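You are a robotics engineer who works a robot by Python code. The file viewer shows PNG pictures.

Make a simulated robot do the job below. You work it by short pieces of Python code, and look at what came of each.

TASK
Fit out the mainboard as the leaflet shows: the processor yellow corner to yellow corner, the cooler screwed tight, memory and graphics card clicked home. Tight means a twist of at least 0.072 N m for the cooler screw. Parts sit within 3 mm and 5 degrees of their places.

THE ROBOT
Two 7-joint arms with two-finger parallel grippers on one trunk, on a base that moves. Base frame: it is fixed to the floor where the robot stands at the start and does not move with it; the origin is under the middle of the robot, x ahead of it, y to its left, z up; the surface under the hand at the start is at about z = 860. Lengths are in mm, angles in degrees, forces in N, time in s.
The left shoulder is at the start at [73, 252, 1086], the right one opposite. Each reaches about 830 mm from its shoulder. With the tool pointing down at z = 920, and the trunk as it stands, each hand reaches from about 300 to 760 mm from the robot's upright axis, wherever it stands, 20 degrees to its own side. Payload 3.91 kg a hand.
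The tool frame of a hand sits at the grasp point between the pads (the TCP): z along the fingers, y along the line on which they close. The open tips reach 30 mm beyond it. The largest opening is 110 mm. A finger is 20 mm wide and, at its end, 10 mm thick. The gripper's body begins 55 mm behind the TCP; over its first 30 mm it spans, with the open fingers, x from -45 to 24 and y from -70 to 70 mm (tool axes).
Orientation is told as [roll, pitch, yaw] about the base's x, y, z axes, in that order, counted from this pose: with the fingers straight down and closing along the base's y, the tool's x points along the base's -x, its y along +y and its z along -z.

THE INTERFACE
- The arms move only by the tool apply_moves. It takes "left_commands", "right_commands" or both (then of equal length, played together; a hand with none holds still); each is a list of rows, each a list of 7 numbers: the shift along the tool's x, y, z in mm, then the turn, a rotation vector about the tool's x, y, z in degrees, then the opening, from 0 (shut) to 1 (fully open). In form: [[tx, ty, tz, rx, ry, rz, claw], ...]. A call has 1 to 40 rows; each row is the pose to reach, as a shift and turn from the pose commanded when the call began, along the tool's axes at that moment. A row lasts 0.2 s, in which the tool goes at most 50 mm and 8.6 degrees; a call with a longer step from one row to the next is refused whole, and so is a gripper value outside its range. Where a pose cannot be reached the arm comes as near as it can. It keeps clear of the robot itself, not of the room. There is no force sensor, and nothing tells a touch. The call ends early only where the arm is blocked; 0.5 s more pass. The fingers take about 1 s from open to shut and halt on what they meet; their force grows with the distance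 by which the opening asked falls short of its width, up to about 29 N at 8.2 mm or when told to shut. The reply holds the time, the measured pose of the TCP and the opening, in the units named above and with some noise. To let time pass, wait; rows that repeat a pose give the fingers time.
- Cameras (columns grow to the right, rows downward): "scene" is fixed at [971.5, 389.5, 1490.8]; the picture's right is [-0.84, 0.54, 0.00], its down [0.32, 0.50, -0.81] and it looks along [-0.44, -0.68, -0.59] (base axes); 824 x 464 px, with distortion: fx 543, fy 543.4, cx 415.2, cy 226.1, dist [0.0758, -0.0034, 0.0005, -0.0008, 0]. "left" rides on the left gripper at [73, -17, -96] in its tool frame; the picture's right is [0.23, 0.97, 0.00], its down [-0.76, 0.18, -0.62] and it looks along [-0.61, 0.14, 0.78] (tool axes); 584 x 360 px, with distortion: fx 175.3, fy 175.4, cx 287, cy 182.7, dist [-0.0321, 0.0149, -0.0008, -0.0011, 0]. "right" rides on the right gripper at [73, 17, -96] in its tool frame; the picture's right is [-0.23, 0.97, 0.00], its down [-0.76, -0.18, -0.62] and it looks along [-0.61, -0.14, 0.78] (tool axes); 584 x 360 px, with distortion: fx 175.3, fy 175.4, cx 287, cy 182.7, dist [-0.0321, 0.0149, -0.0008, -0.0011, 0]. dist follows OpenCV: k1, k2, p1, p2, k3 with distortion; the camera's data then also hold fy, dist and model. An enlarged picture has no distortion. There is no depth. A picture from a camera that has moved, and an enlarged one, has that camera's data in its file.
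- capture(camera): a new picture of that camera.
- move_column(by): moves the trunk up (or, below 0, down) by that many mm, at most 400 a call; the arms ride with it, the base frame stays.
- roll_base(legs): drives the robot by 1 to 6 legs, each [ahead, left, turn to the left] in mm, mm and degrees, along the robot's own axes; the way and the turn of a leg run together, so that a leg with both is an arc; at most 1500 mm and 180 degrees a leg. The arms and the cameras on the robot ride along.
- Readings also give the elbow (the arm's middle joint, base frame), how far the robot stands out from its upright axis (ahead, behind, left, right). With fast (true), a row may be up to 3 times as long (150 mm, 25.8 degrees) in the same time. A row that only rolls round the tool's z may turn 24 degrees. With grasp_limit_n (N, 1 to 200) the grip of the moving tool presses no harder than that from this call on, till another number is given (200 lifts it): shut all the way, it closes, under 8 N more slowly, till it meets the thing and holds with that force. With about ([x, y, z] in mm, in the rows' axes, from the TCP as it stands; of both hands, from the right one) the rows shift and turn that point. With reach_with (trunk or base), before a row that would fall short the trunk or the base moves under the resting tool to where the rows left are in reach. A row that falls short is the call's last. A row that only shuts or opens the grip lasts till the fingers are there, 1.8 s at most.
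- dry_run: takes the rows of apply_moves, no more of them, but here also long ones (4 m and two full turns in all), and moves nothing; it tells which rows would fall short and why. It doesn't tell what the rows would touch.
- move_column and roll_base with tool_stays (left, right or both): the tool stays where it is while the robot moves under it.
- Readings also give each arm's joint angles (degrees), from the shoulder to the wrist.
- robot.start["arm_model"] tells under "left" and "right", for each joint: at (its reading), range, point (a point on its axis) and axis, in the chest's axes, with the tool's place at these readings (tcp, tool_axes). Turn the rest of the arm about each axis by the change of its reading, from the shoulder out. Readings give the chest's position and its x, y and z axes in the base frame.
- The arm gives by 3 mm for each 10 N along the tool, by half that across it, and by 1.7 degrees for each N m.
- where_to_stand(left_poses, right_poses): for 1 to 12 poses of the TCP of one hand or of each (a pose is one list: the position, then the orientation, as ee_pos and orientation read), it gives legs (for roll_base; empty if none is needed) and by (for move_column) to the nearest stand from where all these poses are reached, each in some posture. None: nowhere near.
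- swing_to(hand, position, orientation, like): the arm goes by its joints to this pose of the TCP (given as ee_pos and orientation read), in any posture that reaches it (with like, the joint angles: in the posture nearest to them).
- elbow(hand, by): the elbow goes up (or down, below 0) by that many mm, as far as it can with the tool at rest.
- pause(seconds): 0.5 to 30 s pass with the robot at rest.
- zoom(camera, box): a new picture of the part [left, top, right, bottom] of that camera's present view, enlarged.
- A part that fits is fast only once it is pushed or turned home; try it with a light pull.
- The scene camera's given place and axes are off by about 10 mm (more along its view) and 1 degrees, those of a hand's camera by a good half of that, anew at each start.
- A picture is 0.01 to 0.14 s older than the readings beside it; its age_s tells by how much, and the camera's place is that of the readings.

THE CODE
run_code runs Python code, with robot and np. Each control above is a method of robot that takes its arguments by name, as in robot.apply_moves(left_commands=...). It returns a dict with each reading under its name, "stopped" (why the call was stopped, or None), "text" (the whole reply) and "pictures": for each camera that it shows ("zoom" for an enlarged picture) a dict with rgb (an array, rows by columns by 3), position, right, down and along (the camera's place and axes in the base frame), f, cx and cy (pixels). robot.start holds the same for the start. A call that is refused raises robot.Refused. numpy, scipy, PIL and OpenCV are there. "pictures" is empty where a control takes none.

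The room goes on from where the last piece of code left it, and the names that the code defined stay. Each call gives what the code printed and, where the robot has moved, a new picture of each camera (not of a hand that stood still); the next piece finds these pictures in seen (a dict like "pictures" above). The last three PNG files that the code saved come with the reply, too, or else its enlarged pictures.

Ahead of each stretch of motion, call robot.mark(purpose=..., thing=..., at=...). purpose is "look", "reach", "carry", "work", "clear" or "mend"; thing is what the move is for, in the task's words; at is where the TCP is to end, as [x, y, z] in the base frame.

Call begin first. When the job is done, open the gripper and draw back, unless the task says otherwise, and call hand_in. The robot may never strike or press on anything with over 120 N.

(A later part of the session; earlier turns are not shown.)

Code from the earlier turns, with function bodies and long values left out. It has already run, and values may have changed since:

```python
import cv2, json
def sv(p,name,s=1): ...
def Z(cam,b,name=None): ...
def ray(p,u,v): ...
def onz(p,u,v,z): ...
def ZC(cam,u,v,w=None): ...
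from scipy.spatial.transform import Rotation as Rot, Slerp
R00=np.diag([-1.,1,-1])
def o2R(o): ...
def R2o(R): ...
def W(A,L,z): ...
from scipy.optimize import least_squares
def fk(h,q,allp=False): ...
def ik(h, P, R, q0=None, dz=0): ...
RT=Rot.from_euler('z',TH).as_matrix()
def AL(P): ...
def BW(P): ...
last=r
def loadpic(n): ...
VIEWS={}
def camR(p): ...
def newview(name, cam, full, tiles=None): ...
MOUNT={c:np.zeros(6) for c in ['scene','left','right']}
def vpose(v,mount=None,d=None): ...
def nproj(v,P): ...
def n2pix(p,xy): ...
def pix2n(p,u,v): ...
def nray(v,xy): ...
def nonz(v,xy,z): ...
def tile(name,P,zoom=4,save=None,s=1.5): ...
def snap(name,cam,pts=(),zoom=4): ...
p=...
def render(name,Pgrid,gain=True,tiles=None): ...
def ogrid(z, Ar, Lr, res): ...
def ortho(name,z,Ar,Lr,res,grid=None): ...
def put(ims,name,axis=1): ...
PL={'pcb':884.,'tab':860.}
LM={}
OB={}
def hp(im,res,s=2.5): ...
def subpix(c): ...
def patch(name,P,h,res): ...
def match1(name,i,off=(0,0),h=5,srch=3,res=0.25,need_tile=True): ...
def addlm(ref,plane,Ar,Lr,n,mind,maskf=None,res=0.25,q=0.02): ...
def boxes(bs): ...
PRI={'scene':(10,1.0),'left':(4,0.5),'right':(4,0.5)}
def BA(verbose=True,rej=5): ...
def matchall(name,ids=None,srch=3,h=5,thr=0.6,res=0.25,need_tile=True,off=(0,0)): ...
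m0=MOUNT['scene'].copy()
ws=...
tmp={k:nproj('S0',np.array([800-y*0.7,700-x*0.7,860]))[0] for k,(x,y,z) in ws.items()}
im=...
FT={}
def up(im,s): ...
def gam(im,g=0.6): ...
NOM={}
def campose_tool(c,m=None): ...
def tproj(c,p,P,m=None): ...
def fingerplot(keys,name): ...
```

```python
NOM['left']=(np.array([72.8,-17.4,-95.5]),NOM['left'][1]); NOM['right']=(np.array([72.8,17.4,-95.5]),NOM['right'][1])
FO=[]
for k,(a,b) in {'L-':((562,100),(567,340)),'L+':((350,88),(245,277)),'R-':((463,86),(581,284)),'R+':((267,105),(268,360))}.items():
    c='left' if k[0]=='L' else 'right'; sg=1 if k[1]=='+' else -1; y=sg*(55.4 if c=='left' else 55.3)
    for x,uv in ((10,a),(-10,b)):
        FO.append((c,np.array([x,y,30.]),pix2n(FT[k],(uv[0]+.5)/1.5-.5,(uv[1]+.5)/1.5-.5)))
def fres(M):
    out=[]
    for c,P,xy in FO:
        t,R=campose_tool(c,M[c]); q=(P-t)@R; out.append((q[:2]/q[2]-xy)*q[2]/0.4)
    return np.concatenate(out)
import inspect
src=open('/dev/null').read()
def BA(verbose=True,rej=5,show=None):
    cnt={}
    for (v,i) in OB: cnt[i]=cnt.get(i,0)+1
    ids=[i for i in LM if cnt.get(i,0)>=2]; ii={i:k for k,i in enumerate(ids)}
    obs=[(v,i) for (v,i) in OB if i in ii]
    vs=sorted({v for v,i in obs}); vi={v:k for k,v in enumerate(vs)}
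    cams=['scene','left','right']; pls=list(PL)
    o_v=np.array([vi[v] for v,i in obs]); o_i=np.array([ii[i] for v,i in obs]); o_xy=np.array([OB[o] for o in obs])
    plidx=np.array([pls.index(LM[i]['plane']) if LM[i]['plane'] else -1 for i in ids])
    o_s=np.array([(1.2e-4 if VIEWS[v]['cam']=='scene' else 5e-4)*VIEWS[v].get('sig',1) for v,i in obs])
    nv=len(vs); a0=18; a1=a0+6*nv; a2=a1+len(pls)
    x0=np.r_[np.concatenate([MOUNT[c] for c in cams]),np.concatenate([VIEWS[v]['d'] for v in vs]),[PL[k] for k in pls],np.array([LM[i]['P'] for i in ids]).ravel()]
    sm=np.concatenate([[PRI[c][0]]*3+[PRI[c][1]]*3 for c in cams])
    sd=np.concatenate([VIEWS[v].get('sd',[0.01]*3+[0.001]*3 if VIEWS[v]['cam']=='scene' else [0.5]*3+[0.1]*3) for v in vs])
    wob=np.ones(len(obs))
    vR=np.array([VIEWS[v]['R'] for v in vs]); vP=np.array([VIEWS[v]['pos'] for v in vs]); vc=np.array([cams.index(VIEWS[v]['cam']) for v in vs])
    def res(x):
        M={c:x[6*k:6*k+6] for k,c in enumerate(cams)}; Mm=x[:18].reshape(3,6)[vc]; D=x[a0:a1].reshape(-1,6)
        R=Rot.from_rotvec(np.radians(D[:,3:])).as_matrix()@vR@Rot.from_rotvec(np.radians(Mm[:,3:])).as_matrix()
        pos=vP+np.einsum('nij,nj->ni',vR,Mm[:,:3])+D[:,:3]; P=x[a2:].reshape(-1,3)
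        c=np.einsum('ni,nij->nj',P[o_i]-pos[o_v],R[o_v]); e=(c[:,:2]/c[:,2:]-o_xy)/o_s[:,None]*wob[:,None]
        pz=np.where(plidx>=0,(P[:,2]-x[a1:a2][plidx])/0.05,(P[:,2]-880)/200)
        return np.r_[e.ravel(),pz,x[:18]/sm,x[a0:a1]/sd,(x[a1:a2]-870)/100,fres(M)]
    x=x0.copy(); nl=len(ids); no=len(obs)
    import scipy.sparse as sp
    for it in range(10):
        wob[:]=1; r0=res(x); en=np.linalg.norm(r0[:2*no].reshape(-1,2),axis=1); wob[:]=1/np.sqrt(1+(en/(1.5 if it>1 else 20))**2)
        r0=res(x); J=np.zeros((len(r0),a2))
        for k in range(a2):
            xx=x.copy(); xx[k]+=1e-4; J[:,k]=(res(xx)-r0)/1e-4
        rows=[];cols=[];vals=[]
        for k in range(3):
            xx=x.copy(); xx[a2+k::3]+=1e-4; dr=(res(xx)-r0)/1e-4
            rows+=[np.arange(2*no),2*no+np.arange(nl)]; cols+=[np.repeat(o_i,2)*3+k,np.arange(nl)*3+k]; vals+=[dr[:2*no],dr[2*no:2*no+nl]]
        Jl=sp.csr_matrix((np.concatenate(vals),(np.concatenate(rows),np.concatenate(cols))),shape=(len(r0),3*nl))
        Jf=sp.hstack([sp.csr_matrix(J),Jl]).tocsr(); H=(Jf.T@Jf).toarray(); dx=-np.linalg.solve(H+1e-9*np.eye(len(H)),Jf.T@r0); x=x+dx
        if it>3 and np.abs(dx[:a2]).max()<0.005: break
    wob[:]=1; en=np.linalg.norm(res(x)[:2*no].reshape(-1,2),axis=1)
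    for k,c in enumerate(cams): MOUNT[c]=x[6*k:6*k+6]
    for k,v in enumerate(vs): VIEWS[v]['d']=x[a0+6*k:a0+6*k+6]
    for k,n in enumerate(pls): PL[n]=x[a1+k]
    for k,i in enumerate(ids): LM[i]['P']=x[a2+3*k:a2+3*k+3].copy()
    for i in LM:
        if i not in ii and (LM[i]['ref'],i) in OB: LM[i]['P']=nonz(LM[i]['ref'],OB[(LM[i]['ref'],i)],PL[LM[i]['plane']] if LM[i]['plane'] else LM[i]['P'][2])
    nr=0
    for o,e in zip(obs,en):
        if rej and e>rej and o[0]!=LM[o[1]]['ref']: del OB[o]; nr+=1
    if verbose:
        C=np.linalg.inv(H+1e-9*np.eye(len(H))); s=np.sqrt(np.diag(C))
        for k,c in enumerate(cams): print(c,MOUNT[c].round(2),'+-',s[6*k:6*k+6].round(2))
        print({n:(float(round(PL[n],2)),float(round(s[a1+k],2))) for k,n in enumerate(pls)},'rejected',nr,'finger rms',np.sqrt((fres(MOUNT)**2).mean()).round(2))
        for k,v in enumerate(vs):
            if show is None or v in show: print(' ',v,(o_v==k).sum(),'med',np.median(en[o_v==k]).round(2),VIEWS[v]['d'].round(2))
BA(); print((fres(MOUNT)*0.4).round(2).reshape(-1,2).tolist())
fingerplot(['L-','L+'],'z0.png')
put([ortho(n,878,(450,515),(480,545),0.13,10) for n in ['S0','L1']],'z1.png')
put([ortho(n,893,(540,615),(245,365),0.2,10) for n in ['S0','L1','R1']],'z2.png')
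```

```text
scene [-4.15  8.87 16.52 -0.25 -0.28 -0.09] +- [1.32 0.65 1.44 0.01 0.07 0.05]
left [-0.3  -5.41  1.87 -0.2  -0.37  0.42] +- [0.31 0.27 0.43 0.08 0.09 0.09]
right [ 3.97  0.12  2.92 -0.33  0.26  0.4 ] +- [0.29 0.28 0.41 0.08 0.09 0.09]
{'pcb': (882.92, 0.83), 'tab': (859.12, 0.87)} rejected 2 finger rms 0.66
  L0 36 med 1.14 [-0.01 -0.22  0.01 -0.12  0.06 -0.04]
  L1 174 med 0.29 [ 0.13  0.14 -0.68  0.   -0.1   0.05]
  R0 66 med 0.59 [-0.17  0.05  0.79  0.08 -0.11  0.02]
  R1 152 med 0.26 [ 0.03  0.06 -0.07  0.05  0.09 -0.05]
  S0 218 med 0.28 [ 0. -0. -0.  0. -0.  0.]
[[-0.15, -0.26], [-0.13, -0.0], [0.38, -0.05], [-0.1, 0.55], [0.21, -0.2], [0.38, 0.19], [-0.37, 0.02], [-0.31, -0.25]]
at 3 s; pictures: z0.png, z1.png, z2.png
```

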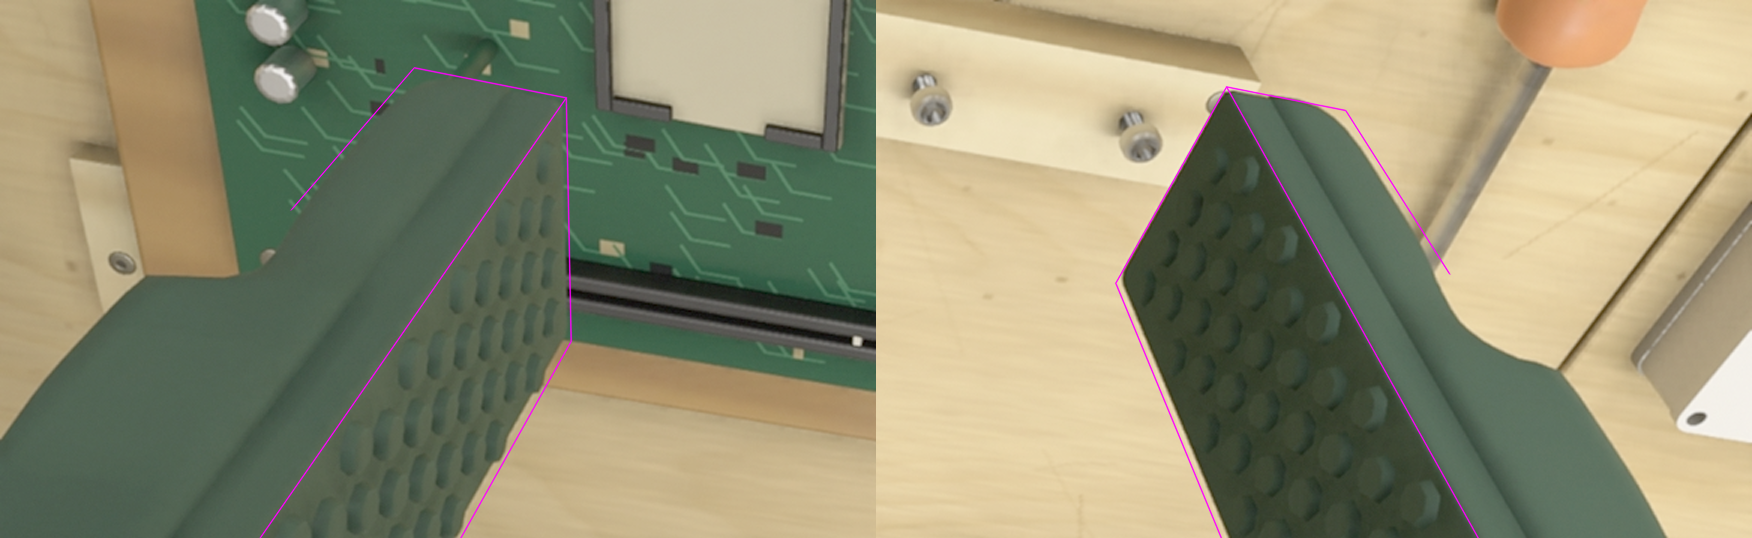

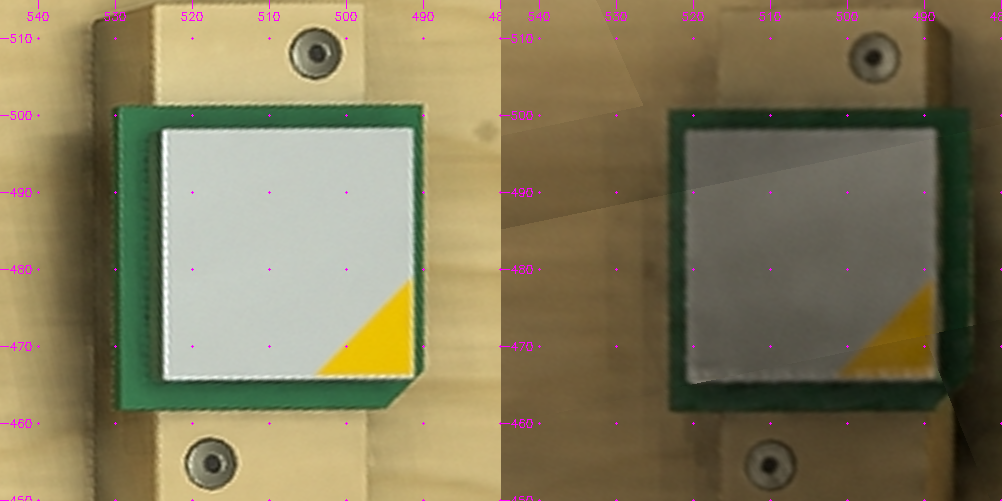

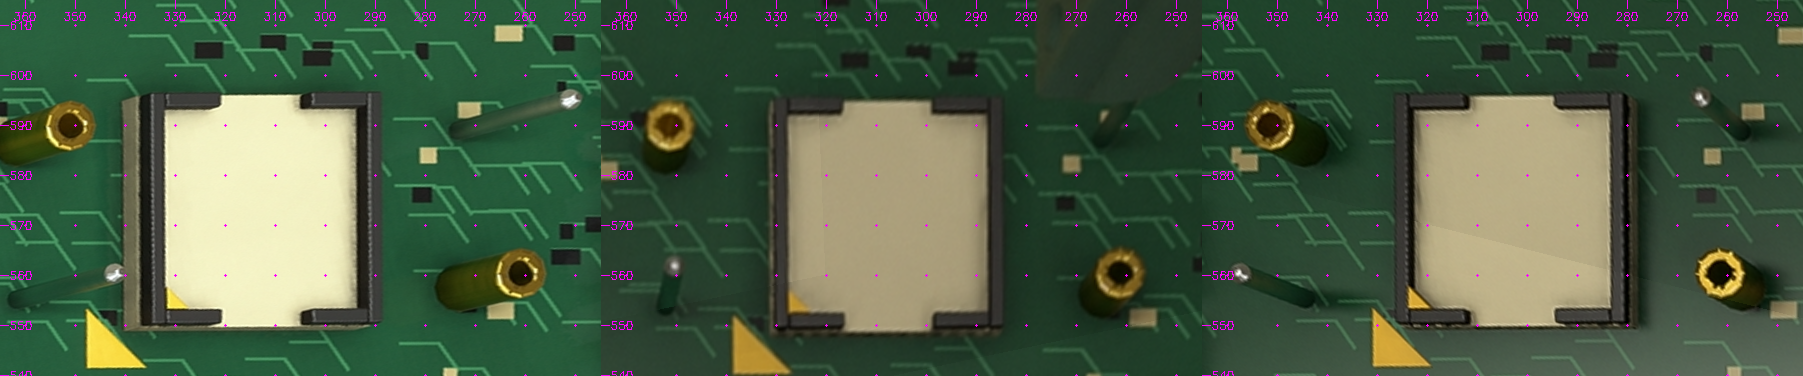

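```python
def tri(rs):
    M=np.zeros((3,3)); b=np.zeros(3)
    for o,d in rs: Q=np.eye(3)-np.outer(d,d); M+=Q; b+=Q@o
    P=np.linalg.solve(M,b); return P,max(np.linalg.norm(np.cross(P-o,d)) for o,d in rs)
def oray(v,P):
    o=vpose(v)[0]; d=np.array(P,float)-o; return o,d/np.linalg.norm(d)
def otri(z,A1,L1,res,**kw):
    P,e=tri([oray(v,[A1-y*res,L1-x*res,z]) for v,(x,y) in kw.items()]); return P.round(2),round(e,2)
for a,b in [((412,279),(433,281)),((316,375),(337,377)),((162,128),(185,128)),((117,106),(168,109)),((423,105),(470,109)),((119,409),(168,410))]:
    print(otri(878,515,545,.13,S0=a,L1=b))
put([ortho(n,888.5,(545,605),(276,336),0.1,10) for n in ['S0','L1','R1']],'z0.png')
p=ZC('scene',435,382,60); VIEWS['S0']['tiles'].append(p); sv(p,'z1.png',1.3)
```

```text
Traceback (most recent call last):
  File "code24", line 11, in <module>
    print(otri(878,515,545,.13,S0=a,L1=b))
          ~~~~^^^^^^^^^^^^^^^^^^^^^^^^^^^
TypeError: otri() got multiple values for argument 'L1'
at 3 s; pictures: none, as the robot has not moved
```

```python
def otri(z,Atop,Lleft,res,**kw):
    P,e=tri([oray(v,[Atop-y*res,Lleft-x*res,z]) for v,(x,y) in kw.items()]); return P.round(2),round(e,2)
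for a,b in [((412,279),(433,281)),((316,375),(337,377)),((162,128),(185,128)),((117,106),(168,109)),((423,105),(470,109)),((119,409),(168,410))]:
    print(otri(878,515,545,.13,S0=a,L1=b))
put([ortho(n,888.5,(545,605),(276,336),0.1,10) for n in ['S0','L1','R1']],'z0.png')
p=ZC('scene',435,382,60); sv(p,'z1.png',1.3)
```

```text
(array([479.02, 489.45, 875.48]), np.float64(0.07))
(array([466.46, 502.01, 875.52]), np.float64(0.09))
(array([498.92, 521.96, 875.36]), np.float64(0.09))
(array([502.31, 525.47, 872.1 ]), np.float64(0.02))
(array([502.32, 485.49, 872.32]), np.float64(0.05))
(array([462.5 , 525.38, 872.33]), np.float64(0.02))
at 3 s; pictures: z0.png, z1.png
```

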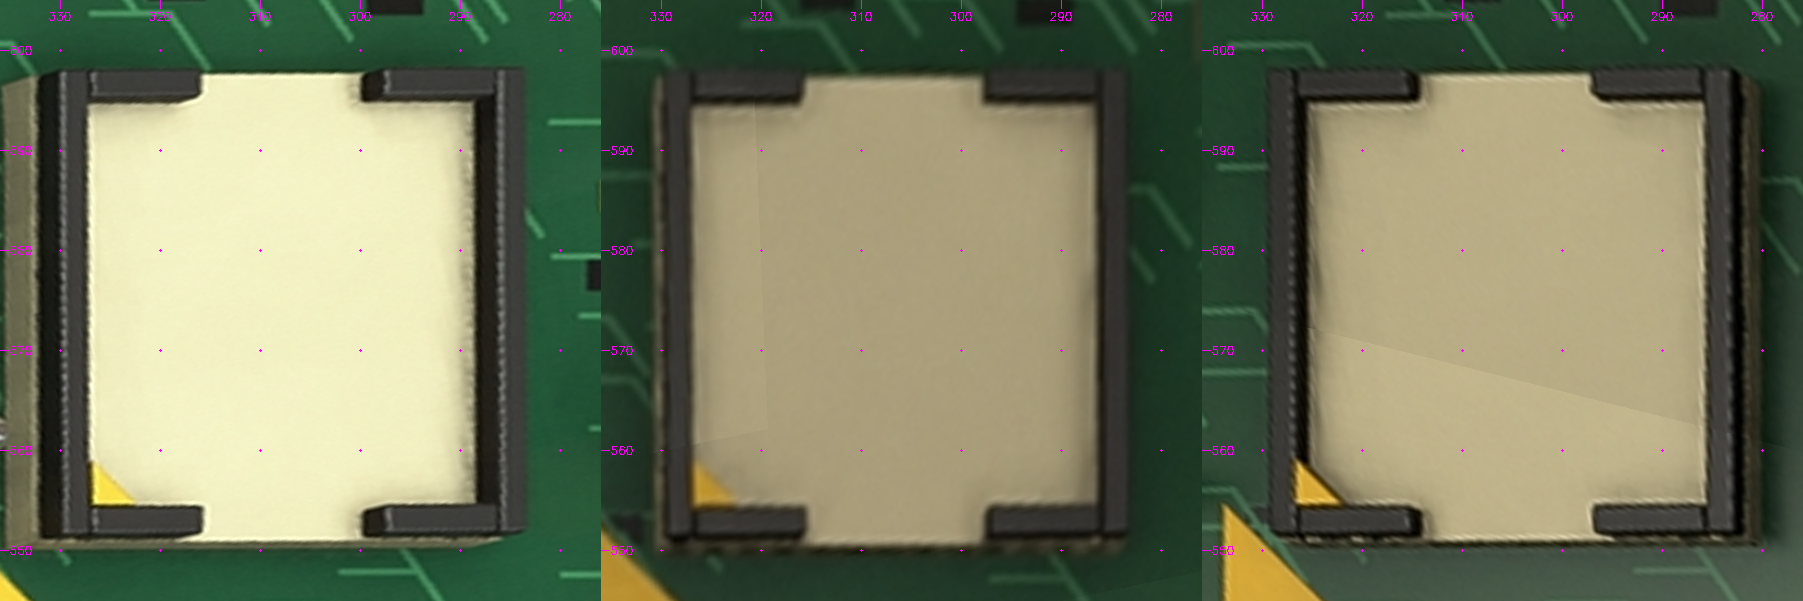

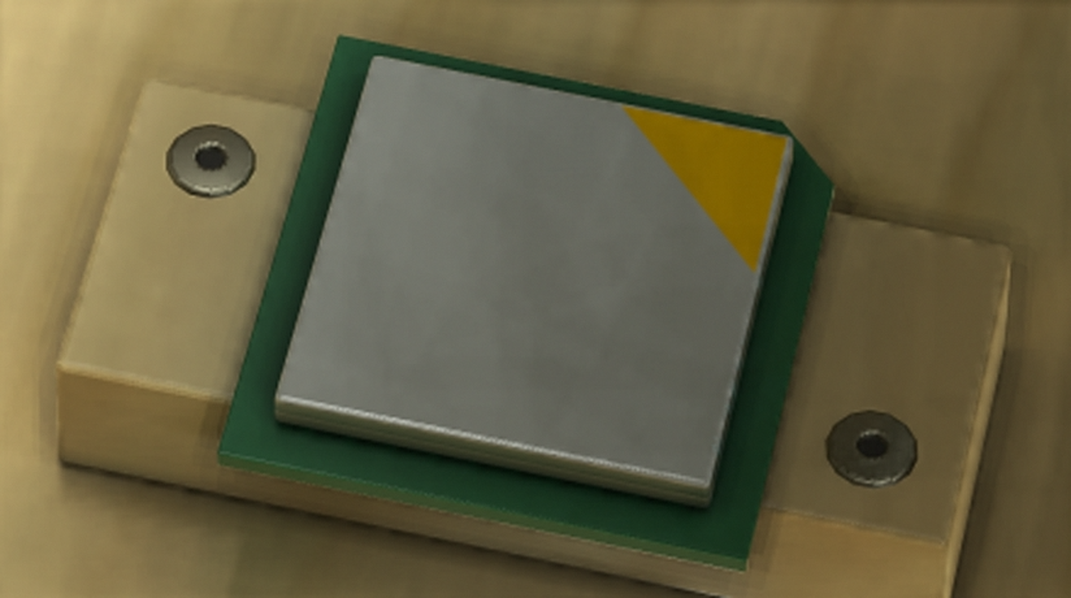

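```python
def Rz(a): return Rot.from_euler('z',a,degrees=True).as_matrix()
def Ry(a): return Rot.from_euler('y',a,degrees=True).as_matrix()
def Rx(a): return Rot.from_euler('x',a,degrees=True).as_matrix()
def DN(phi): return Rz(phi)@R00
def meas(r,h): return AL(r[h+'_ee_pos']),RT.T@o2R(r[h+'_orientation'])
def rv(R): return np.degrees(Rot.from_matrix(R).as_rotvec())
def view_tcp(name,corr=True):
    v=VIEWS[name]; c=v['cam']
    if corr: pos,R=vpose(v); t,Rc=campose_tool(c)
    else: pos,R=v['pos'],v['R']; t,Rc=NOM[c]
    Rt=R@Rc.T; return pos-Rt@t,Rt
CMD={}
for h,n in [('left','L1'),('right','R1')]:
    P1,R1_=meas(last,h); P2,R2_=view_tcp(n)
    CMD[h]=[(P1+P2)/2,Rot.from_matrix([R1_,R2_]).mean().as_matrix(),110.]
    print(h,P1.round(1),P2.round(1),R2o(CMD[h][1]).round(2))
def traj(h,wps,smooth=0.4,start=None):
    # wps: (P,R,opening mm,speed mm/s[,deg/s]); gives poses every 0.2 s
    P,R,g=CMD[h] if start is None else start
    ts=[0];Ps=[np.array(P)];Rs=[R];gs=[g]
    for w in wps:
        P2=Ps[-1] if w[0] is None else np.array(w[0],float); R2=Rs[-1] if w[1] is None else w[1]; g2=gs[-1] if w[2] is None else w[2]
        v=w[3] if len(w)>3 else 200; om=w[4] if len(w)>4 else 40
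        T=max(np.linalg.norm(P2-Ps[-1])/v,np.linalg.norm(rv(Rs[-1].T@R2))/om,abs(g2-gs[-1])/100,0.02)
        if len(w)>5: T=max(T,w[5])
        ts.append(ts[-1]+T);Ps.append(P2);Rs.append(R2);gs.append(g2)
    n=int(np.ceil((ts[-1]+smooth)/0.2-1e-6)); sc=(n*0.2-smooth)/ts[-1]; ts=np.array(ts)*sc
    sl=Slerp(ts,Rot.from_matrix(Rs)); Ps=np.array(Ps); out=[]
    for k in range(1,n+1):
        tt=np.clip(k*0.2-np.linspace(0,smooth,21),0,ts[-1]); w=np.hanning(23)[1:-1]; w=w/w.sum()
        out.append((np.array([np.interp(tt,ts,Ps[:,j])@w for j in range(3)]),sl(tt).mean(w).as_matrix(),float(np.interp(tt,ts,gs)@w)))
    out[-1]=(Ps[-1],Rs[-1],gs[-1]); return out
def torows(h,poses):
    P0,R0,_=CMD[h]; rows=[]; prev=np.zeros(3)
    for P,R,g in poses:
        w=rv(R0.T@R); a=np.linalg.norm(w)
        if a>1e-6:
            c=[w*(a+k*360)/a for k in(-1,0,1)]; w=min(c,key=lambda x:np.linalg.norm(x-prev))
        prev=w; rows.append([float(x) for x in np.r_[R0.T@(P-P0),w,np.clip(g/110,0,1)]])
    return rows
LOG=[]
def report(r,hs=('left','right')):
    for h in hs:
        P,R=meas(r,h); print(h,'at',P.round(1),'err',(P-CMD[h][0]).round(1),'rot err',rv(R@CMD[h][1].T).round(2),'w',r[h+'_gripper_width'],'q',r[h+'_joint angles'])
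    if r['stopped']: print('STOPPED:',r['stopped']); print(r['text'])
def play(left=None,right=None,dry=False,quiet=False,**kw):
    global last
    ps={h:list(p) for h,p in (('left',left),('right',right)) if p}
    n=max(len(p) for p in ps.values())
    for p in ps.values(): p+=[p[-1]]*(n-len(p))
    if dry:
        st=max(1,int(np.ceil(n/40))); idx=list(range(n-1,-1,-st))[::-1]
        r=robot.dry_run(**{h+'_commands':[torows(h,p)[i] for i in idx] for h,p in ps.items()}); print(n,'rows:',r['text']); return r
    nc=int(np.ceil(n/40)); m=int(np.ceil(n/nc))
    for a in range(0,n,m):
        r=robot.apply_moves(**{h+'_commands':torows(h,p[a:a+m]) for h,p in ps.items()},**kw); last=r
        for h,p in ps.items(): CMD[h]=list(p[a:a+m][-1])
        LOG.append(({h:list(CMD[h]) for h in CMD},{k:v for k,v in r.items() if k!='pictures'}))
        if r['stopped']: break
    if not quiet or r['stopped']: report(r,ps)
    return r
def mark(purpose,thing,P): robot.mark(purpose=purpose,thing=thing,at=[float(x) for x in BW(P)])
CPU=np.array([482.4,505.45,872.3])
tr=traj('left',[([482.4,505.45,990],DN(0),38,200),([482.4,505.45,930],None,None,120)],smooth=0.6)
play(left=tr,dry=True)
mark('reach','processor',[482.4,505.45,903])
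r=play(left=tr); print(r['text']); print(r['pictures'].keys())
```

```text
left [ 487.7  403.3 1140.6] [ 487.1  402.1 1140.7] [-0.1  -0.05 -0.82]
right [ 532.6   85.7 1144.7] [ 532.9   86.4 1143.7] [ 0.02  0.03 -0.69]
11 rows: every row is in reach
left at [481.8 505.2 929. ] err [-0.6 -0.3 -1. ] rot err [-0.1  0.2  0.2] w 38.0 q [121.9, 61.6, -83.6, 142.4, 96.5, -94.0, 81.9]
t: 5.7
left_ee_pos: [698.1, -0.5, 929.0]
left_orientation: [-0.1, 0.2, -46.2]
left_gripper_width: 38.0
left_joint angles: [121.9, 61.6, -83.6, 142.4, 96.5, -94.0, 81.9]
left_elbow: [867.4, 258.4, 1093.6]
right_ee_pos: [429.2, -326.5, 1144.8]
right_orientation: [0.0, 0.0, -47.1]
right_gripper_width: 109.6
right_joint angles: [140.9, 41.2, -67.9, 112.1, -59.9, 115.1, -99.1]
right_elbow: [191.0, -456.6, 1187.4]
left joints allow a turn about the tool's z of: [250.0, -90.0]
trunk travel left (down, up): [-350.0, 164.0]
robot x, y, heading: [301.4, 86.4, -47.0]
stands out: [437.0, 306.0, 596.0, 523.0]
chest position: [338.6, 45.7, 1097.1]
chest axes: [[0.5849, -0.6305, -0.5103], [0.7331, 0.6801, 0.0], [0.3471, -0.3741, 0.86]]
dict_keys([])
at 6 s; pictures: scene, left
```

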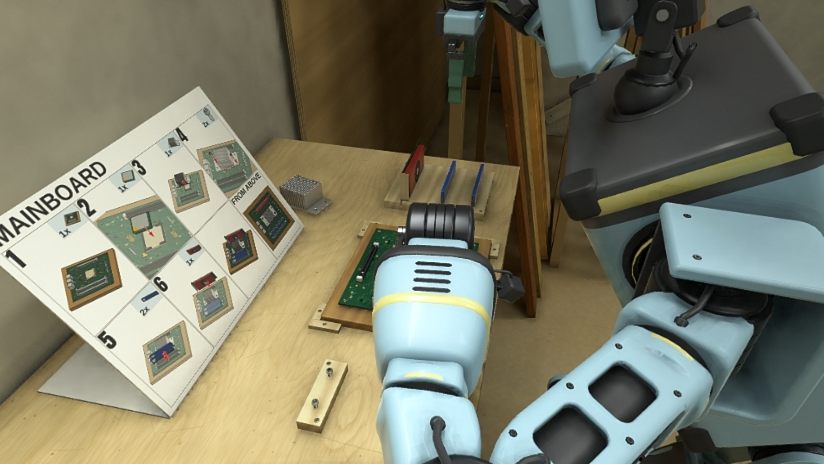

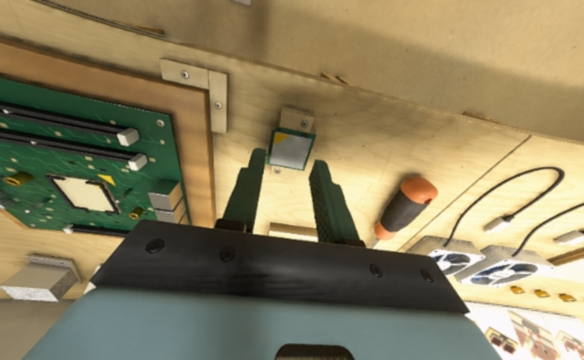

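```python
def look(name,cam,pts,zoom=3.5,match=True,srch=3,show=True):
    snap(name,cam,pts,zoom)
    if match:
        matchall(name,srch=srch,h=5,thr=0.65,res=0.3); BA(verbose=False)
        matchall(name,srch=1.5,h=5,thr=0.65,res=0.25); BA(show=[name],verbose=show)
        if cam!='scene':
            P,R=view_tcp(name); print('tcp by vision',P.round(2),'vs cmd',(P-CMD[cam][0]).round(2),'rot',rv(R@CMD[cam][1].T).round(2))
look('L2','left',[[482,505,875],[450,430,870],[500,370,883],[570,330,883],[500,280,883],[480,600,860],[560,530,860],[540,640,860]])
p=tile('L2',[490,505,885],5,'z0.png')
put([ortho('L2',z,(455,510),(478,533),0.1,10) for z in (875.45,872.3)],'z1.png')
```

```text
L2 matched 51 [ 1.28 -2.09]
L2 matched 87 [-0.03  0.01]
scene [-2.97  8.14 17.77 -0.25 -0.32 -0.12] +- [1.06 0.49 1.05 0.01 0.06 0.05]
left [-0.46 -5.51  2.05 -0.21 -0.35  0.38] +- [0.27 0.24 0.43 0.06 0.07 0.08]
right [ 4.04  0.18  2.63 -0.33  0.27  0.37] +- [0.28 0.28 0.41 0.08 0.08 0.09]
{'pcb': (884.24, 0.6), 'tab': (860.48, 0.63)} rejected 0 finger rms 0.82
  L2 87 med 0.27 [ 0.4  -0.43 -1.1  -0.02  0.02 -0.02]
tcp by vision [480.63 504.2  931.19] vs cmd [-1.77 -1.25  1.19] rot [-0.17  0.13  0.09]
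at 6 s; pictures: z0.png, z1.png
```

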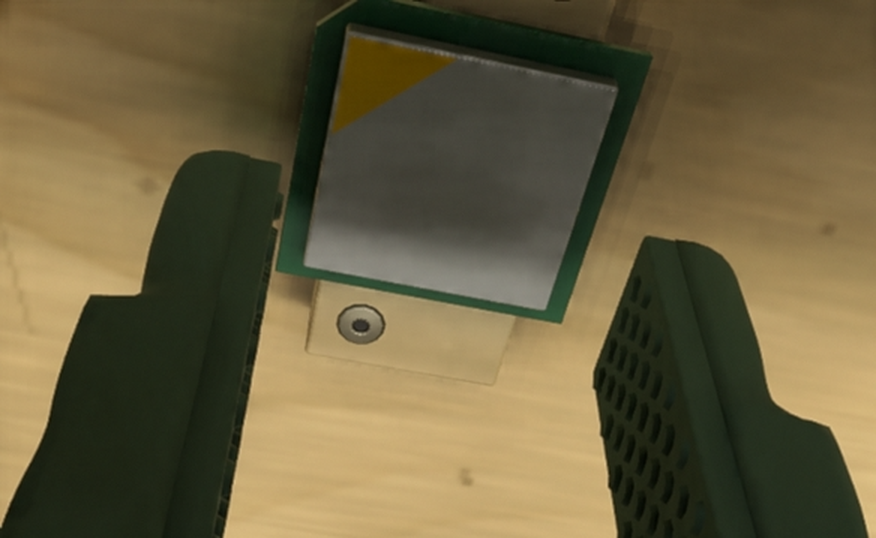

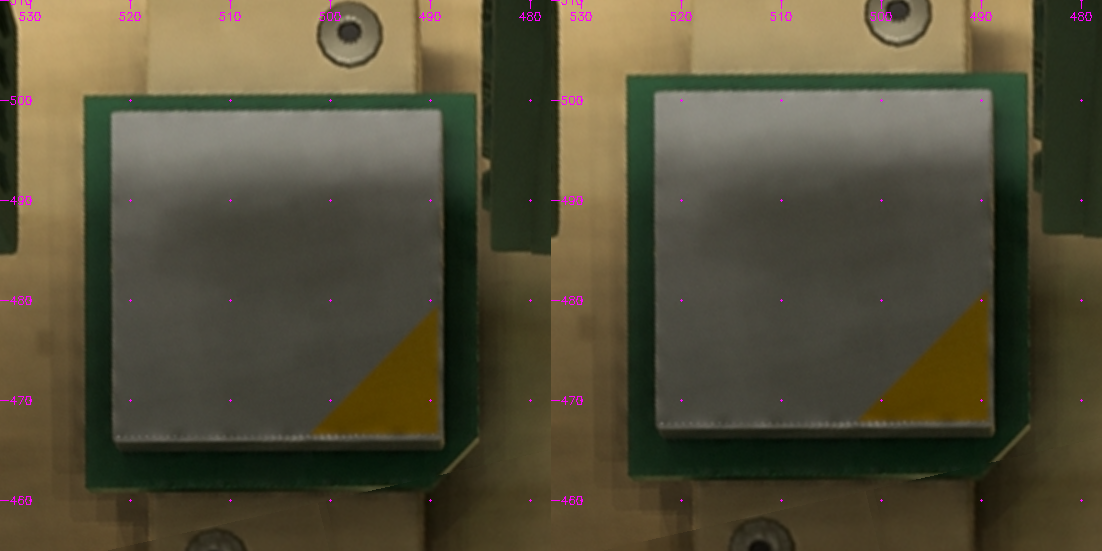

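```python
RD={'L0':robot.start,'R0':robot.start,'L1':None,'R1':None,'L2':last}
r1={'left_ee_pos':[628.4,-75.1,1140.6],'left_orientation':[-0.1,0.0,-47.3],'right_ee_pos':[429.3,-326.55,1144.7],'right_orientation':[0,0,-47.1]}
RD['L1']=RD['R1']=r1
for n,rd in RD.items():
    c=VIEWS[n]['cam']; P,R=meas(rd,c); P2,R2=view_tcp(n,False); P3,R3=view_tcp(n)
    print(n,'given-read',(P2-P).round(2),rv(R2@R.T).round(2),' vision-read',(P3-P).round(2),rv(R3@R.T).round(2))
p=robot.capture(camera='right')['pictures']['right']; print(p['position'],VIEWS['R1']['full']['position'])
print(seen['left']['position'],VIEWS['L2']['full']['position'])
def fkw(r,h):
    P,R=fk(h,r[h+'_joint angles']); CA=np.array(r['chest axes']).T
    return AL(CA@P+np.array(r['chest position'])),RT.T@CA@R
print(fkw(last,'left')[0],meas(last,'left')[0])
```

```text
L0 given-read [0.78 0.32 0.7 ] [ 0.01  0.01 -0.1 ]  vision-read [ 0.87 -0.23  0.69] [-0.13  0.02 -0.14]
R0 given-read [ 0.42 -0.06 -1.85] [-0.02  0.03 -0.06]  vision-read [ 0.5   0.42 -0.79] [ 0.09 -0.09 -0.02]
L1 given-read [-0.88 -1.39  0.66] [-0.01  0.    0.1 ]  vision-read [-1.05 -1.25  0.74] [-0.01 -0.09  0.15]
R1 given-read [ 0.52  0.64 -0.75] [-0.01 -0.04  0.06]  vision-read [ 0.26  1.14 -0.74] [0.06 0.06 0.03]
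L2 given-read [-1.52 -0.51  3.32] [-0.05 -0.1  -0.09]  vision-read [-1.16 -1.    2.19] [-0.07 -0.07 -0.11]
[ 392.9 -261.2 1239.5] [ 393.2 -261.3 1239.4]
[ 634.1   40.9 1028. ] [ 634.1   40.9 1028. ]
[481.4674617  505.42600716 929.33341662] [481.78548941 505.1995667  929.        ]
at 6 s; pictures: none, as the robot has not moved
```

```python
def setbasis(n,mode):
    v=VIEWS[n]; c=v['cam']; pos0,R0_=vpose(v)
    if mode=='given': v['pos']=AL(v['full']['position']); v['R']=RT.T@camR(v['full'])
    else:
        P,R=meas(RD[n],c); v['pos']=P+R@NOM[c][0]; v['R']=R@NOM[c][1]
    v['d']=np.zeros(6); p1,R1_=vpose(v); v['d']=np.r_[pos0-p1,rv(R0_@R1_.T)]
put([ortho(n,884,(460,670),(190,410),0.3,20) for n in ['S0','R1']],'z0.png')
def cpu_meas():
    out=[]
    for xy in NL2: out.append(xy)
pts={}
def keep(name,view,P): pts.setdefault(name,{})[view]=nproj(view,np.array(P,float))[0]
def solve(name): 
    P,e=tri([nray(v,xy) for v,xy in pts[name].items()]); return P,e
put([ortho(n,876.8,(455,510),(478,533),0.1,10) for n in ('S0','L1','L2')],'z1.png')
put([np.concatenate([ortho(n,894.3,(a-8,a+8),(l-8,l+8),0.05,5) for n in ('S0','L1','R1','L2')],1) for a,l in [(590,351),(560,261)]],'z2.png',0)
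```

```text
at 6 s; pictures: z0.png, z1.png, z2.png
```

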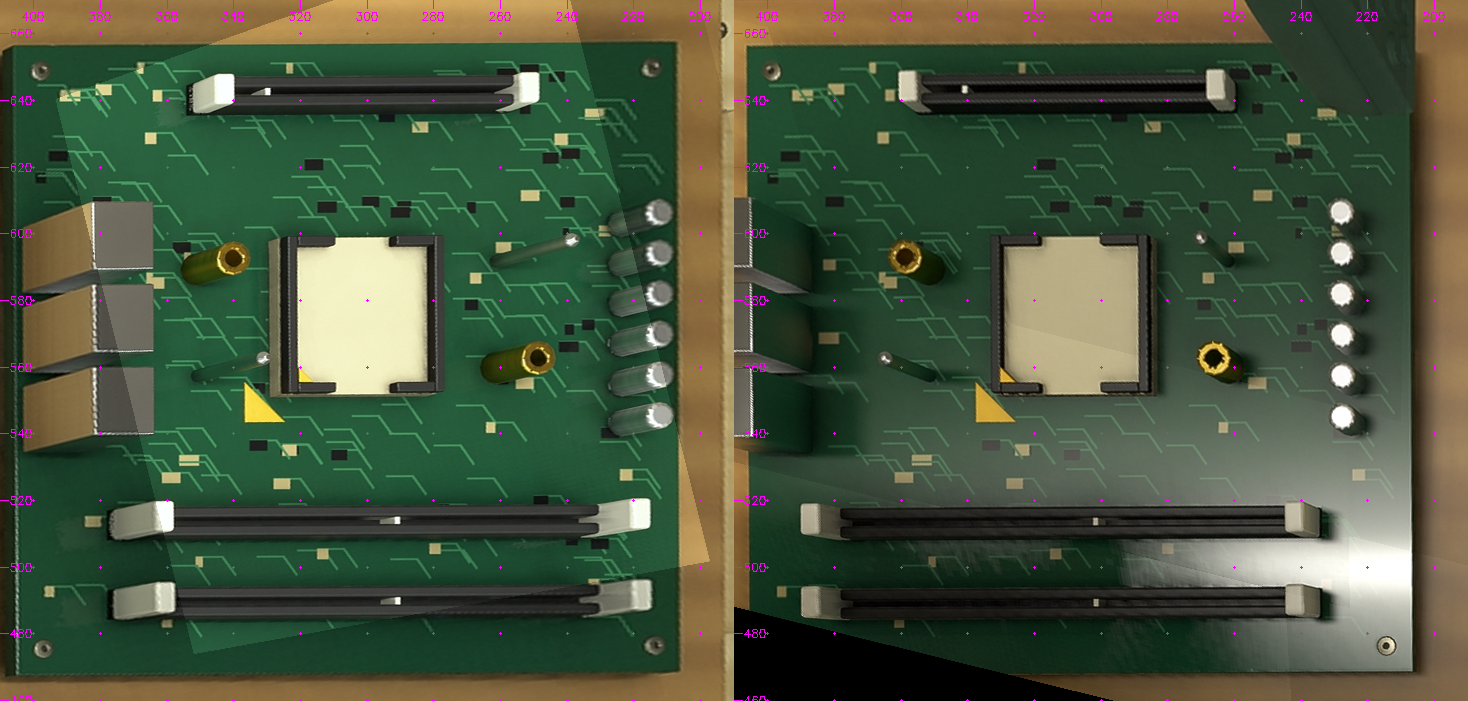

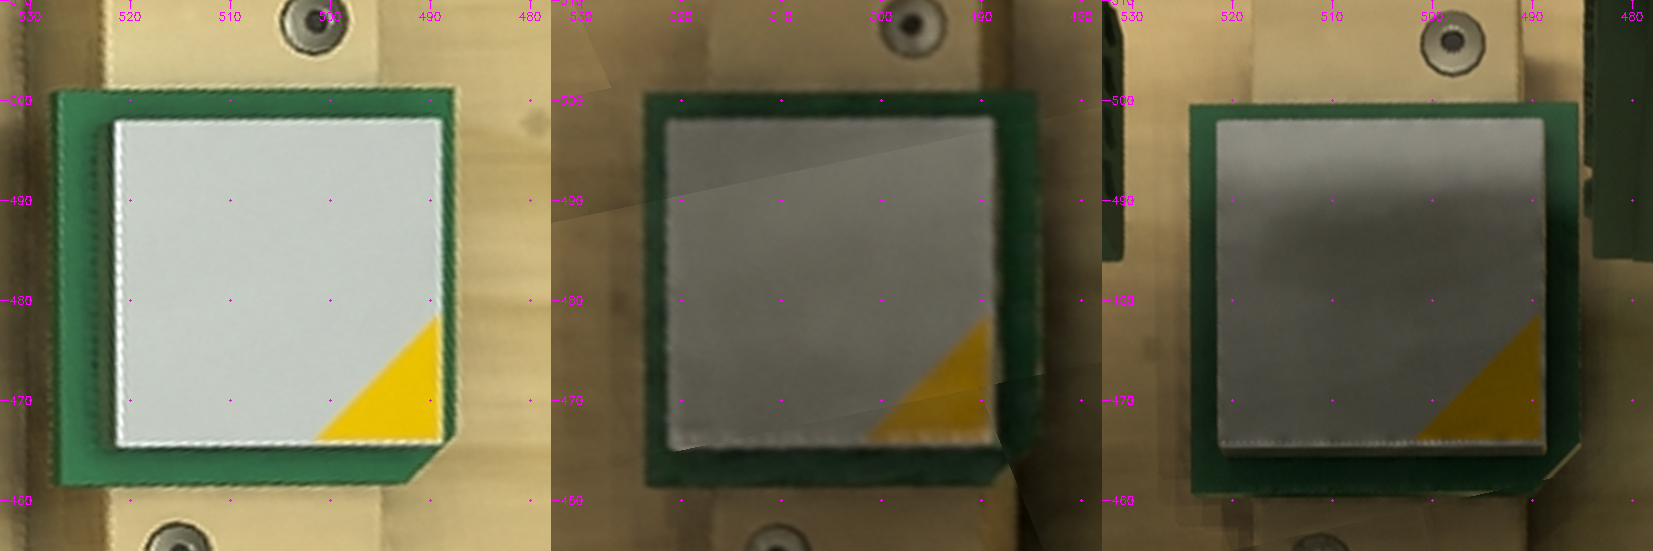

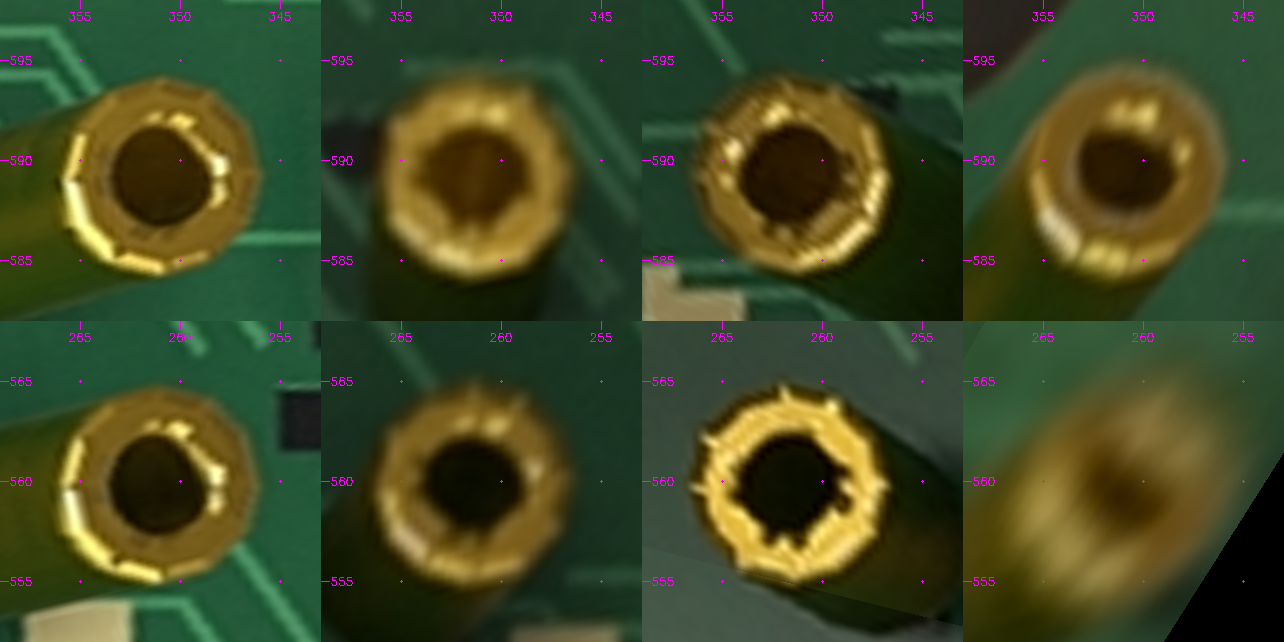

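```python
for k,(x,y) in {'c1':(40,71),'c2':(652,68),'c3':(43,649),'c4':(654,645.5)}.items(): keep(k,'S0',[670-y*.3,410-x*.3,884])
for v,o in (('S0',0),('L1',551),('L2',1102)):
    pass
for k,d in {'y1':{'S0':(440,316),'L1':(990-551,316),'L2':(1541-1102,316)},'y2':{'S0':(314,440),'L1':(864-551,441),'L2':(1414-1102,440)},'lid1':{'S0':(114,119),'L1':(667-551,119),'L2':(1217-1102,121)},'lid2':{'S0':(443,118),'L1':(994-551,118),'L2':(1544-1102,120)},
 'sub1':{'S0':(58,91),'L1':(644-551,93),'L2':(1190-1102,104)},'sub2':{'S0':(454,88),'L1':(1037-551,91),'L2':(1578-1102,103)},'sub3':{'S0':(61,486),'L1':(646-551,487),'L2':(1192-1102,491)}}.items():
    for v,(x,y) in d.items(): keep(k,v,[510-y*.1,533-x*.1,876.8])
def scalechk():
    c={k:nonz('S0',pts[k]['S0'],PL['pcb']+0.2) for k in ('c1','c2','c3','c4')}
    print('spacings',[round(float(np.linalg.norm(c[a]-c[b])),2) for a,b in (('c1','c2'),('c3','c4'),('c1','c3'),('c2','c4'))],'yaw',np.degrees(np.arctan2((c['c2']+c['c4']-c['c1']-c['c3'])[0],(c['c1']+c['c3']-c['c2']-c['c4'])[1])).round(2))
scalechk()
for n in RD: setbasis(n,'read'); VIEWS[n]['sd']=[0.4]*3+[0.1]*3
BA(); scalechk()
for k in ['y1','y2','lid1','lid2','sub1','sub2','sub3']: print(k,solve(k)[0].round(2),round(solve(k)[1],2))
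P,R=view_tcp('L2'); print(P,P-CMD['left'][0])
```

```text
spacings [183.46, 183.16, 173.27, 173.12] yaw 0.3
scene [-5.89  9.44 14.11 -0.25 -0.21 -0.03] +- [0.97 0.46 0.93 0.01 0.06 0.04]
left [-0.08 -5.45  1.34 -0.25 -0.46  0.47] +- [0.27 0.24 0.42 0.06 0.07 0.07]
right [ 4.21  0.09  3.4  -0.3   0.18  0.46] +- [0.27 0.28 0.39 0.08 0.08 0.08]
{'pcb': (882.07, 0.54), 'tab': (858.15, 0.57)} rejected 0 finger rms 0.51
  L0 36 med 1.22 [-0.04 -0.04 -0.02 -0.06  0.07 -0.05]
  L1 173 med 0.32 [-0.06 -0.66 -0.19  0.01 -0.05  0.14]
  L2 87 med 0.27 [-0.01  0.51  0.08 -0.05 -0.04 -0.11]
  R0 65 med 0.58 [-0.05 -0.07  0.2   0.05 -0.04 -0.04]
  R1 152 med 0.31 [ 0.14  0.26 -0.04  0.05  0.03  0.01]
  S0 223 med 0.32 [ 0. -0. -0.  0. -0.  0.]
spacings [184.52, 184.21, 174.25, 174.1] yaw 0.16
y1 [479.65 490.46 874.66] 0.02
y2 [467.17 503.2  874.69] 0.06
lid1 [499.57 523.01 874.36] 0.08
lid2 [499.55 490.06 874.5 ] 0.12
sub1 [502.98 526.47 871.51] 0.07
sub2 [503.07 486.59 871.58] 0.09
sub3 [463.08 526.33 871.64] 0.19
[481.87313465 505.48570903 929.11441457] [-0.52686535  0.03570903 -0.88558543]
at 6 s; pictures: none, as the robot has not moved
```

```python
def snap(name,cam,pts=(),zoom=4):
    full=robot.capture(camera=cam)['pictures'][cam]; newview(name,cam,full); v=VIEWS[name]; v['gpos']=AL(full['position'])
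    if cam!='scene':
        RD[name]=last; P,R=meas(last,cam); v['pos']=P+R@NOM[cam][0]; v['R']=R@NOM[cam][1]; v['sd']=[0.4]*3+[0.1]*3
    for P in pts: tile(name,P,zoom)
    return v
def tile(name,P,zoom=4,save=None,s=1.5):
    v=VIEWS[name]; uv=n2pix(v['full'],nproj(v,P)[0]); W=v['full']['rgb'].shape[1]
    p=ZC(v['cam'],uv[0],uv[1],W/zoom); v['tiles'].append(p)
    if save: sv(p,save,s)
    return p
p=VIEWS['L2']['tiles'][-1]
print((tproj('left',p,[[10,-19.4,30],[10,19.4,30],[-10,19.4,30]])+.5)*1.5-.5, 'seen (281,163),(646,237),(594,375)')
```

```text
[[285.33755579 162.56055961]
 [644.2739854  233.10496666]
 [590.22979819 378.02560782]] seen (281,163),(646,237),(594,375)
at 6 s; pictures: none, as the robot has not moved
```

```python
P0=CMD['left'][0]+[1.15,1.1,-27.1]
Rg=Rot.from_rotvec(np.radians([0.12,-0.15,0.0])).as_matrix()@DN(0)
r=play(left=traj('left',[(P0+[0,0,8],Rg,None,60),(P0,None,None,20)],smooth=0.4))
look('L3','left',[[482,505,875],[450,430,870],[500,380,883],[480,600,860],[545,520,860]],3)
p=tile('L3',[483,506,876],4.5,'z0.png',2)
```

```text
left at [484.5 505.8 904.3] err [ 0.9 -0.7  1.4] rot err [-0.22 -0.25  0.1 ] w 38.0 q [121.6, 62.2, -88.0, 142.9, 91.8, -91.2, 81.6]
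L3 matched 32 [ 1.77 -2.25]
L3 matched 37 [-0.02 -0.  ]
scene [-6.040e+00  8.950e+00  1.525e+01 -2.400e-01 -1.800e-01 -1.000e-02] +- [0.89 0.42 0.83 0.01 0.06 0.04]
left [-0.1  -5.5   1.35 -0.27 -0.47  0.49] +- [0.25 0.23 0.42 0.05 0.06 0.07]
right [ 4.27  0.09  3.33 -0.31  0.16  0.48] +- [0.27 0.27 0.39 0.08 0.08 0.08]
{'pcb': (882.71, 0.49), 'tab': (858.81, 0.51)} rejected 1 finger rms 0.54
  L3 37 med 0.48 [-0.41  0.52 -0.66  0.02  0.   -0.02]
tcp by vision [484.05 506.37 903.64] vs cmd [ 0.5  -0.18  0.74] rot [-0.19 -0.25  0.08]
at 7 s; pictures: scene, left, z0.png
```

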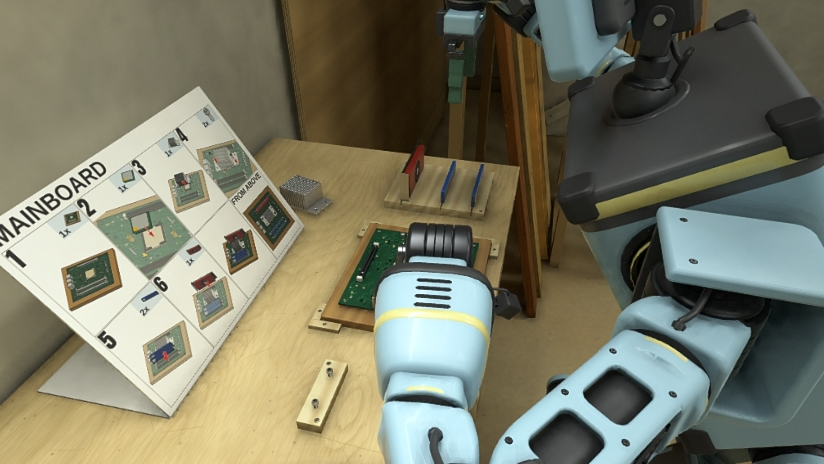

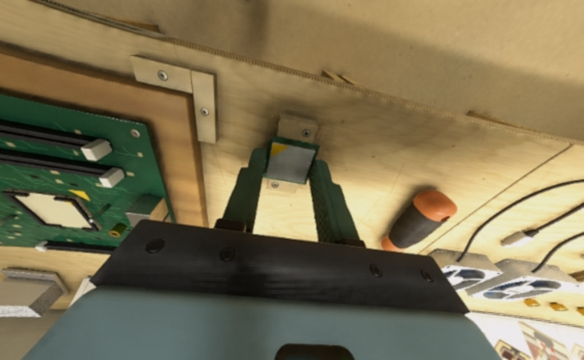

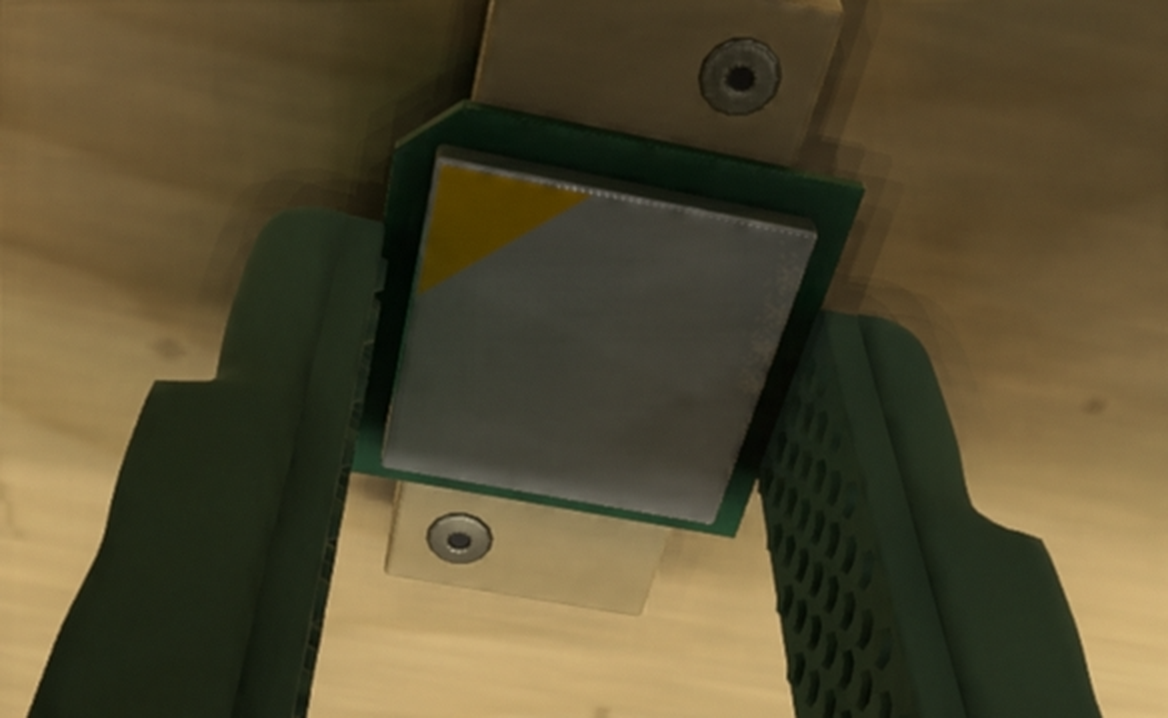

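```python
def pnp(c,p,Pobj,uv,s=1,x0=None,fix=None):
    # pose of an object in the tool frame from picked pixels
    t,R=campose_tool(c); xy=np.array([pix2n(p,(u+.5)/s-.5,(v+.5)/s-.5) for u,v in uv]); Pobj=np.array(Pobj,float)
    def f(x):
        Q=Pobj@Rot.from_rotvec(np.radians(x[3:])).as_matrix().T+x[:3]; q=(Q-t)@R
        e=((q[:,:2]/q[:,2:]-xy)*q[:,2:]).ravel()/0.1
        return np.r_[e,(x-x0)/fix] if fix is not None else e
    so=least_squares(f,np.array(x0,float)); return so.x,np.sqrt((so.fun[:2*len(uv)]**2).mean())*0.1
# CPU frame = tool axes at the pick; origin at the substrate's top centre
CPUP=[[16.5,-16.5,-3],[16.5,16.5,-3],[-16.5,16.5,-3],[-16.5,-16.5,-3],[20,20,0],[-20,20,0]]
print(pnp('left',p,CPUP,[(440,160),(817,236),(713,523),(384,461),(862,188),(734,536)],2,np.array([0,0,31,0,0,0.]),np.array([9,9,9,.3,.3,9])))
for k in ['y1','lid1','sub1','sub2','sub3']: print(k,solve(k)[0].round(2),round(solve(k)[1],2))
```

```text
(array([ 0.1073909 ,  0.43370977, 33.57275498, -0.29727045,  0.3063091 ,
       -0.04101678]), np.float64(0.13465526763399577))
y1 [479.71 489.99 875.3 ] 0.02
lid1 [499.62 522.48 875.  ] 0.08
sub1 [503.03 525.94 872.16] 0.07
sub2 [503.1  486.12 872.22] 0.09
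sub3 [463.19 525.82 872.29] 0.19
at 7 s; pictures: none, as the robot has not moved
```

```python
put([ortho(n,872.2,(455,510),(478,533),0.1,10) for n in ('S0','L2','L3')],'z0.png')
snap('R2','right',[[500,300,883],[560,420,870]],4)
p=tile('R2',[483,506,880],7,'z1.png',2)
print(VIEWS['R2']['pos'],VIEWS['R1']['pos'])
```

```text
[ 459.92070225  103.7315399  1240.3       ] [ 459.95000038  103.9798172  1240.2       ]
at 7 s; pictures: z0.png, z1.png
```

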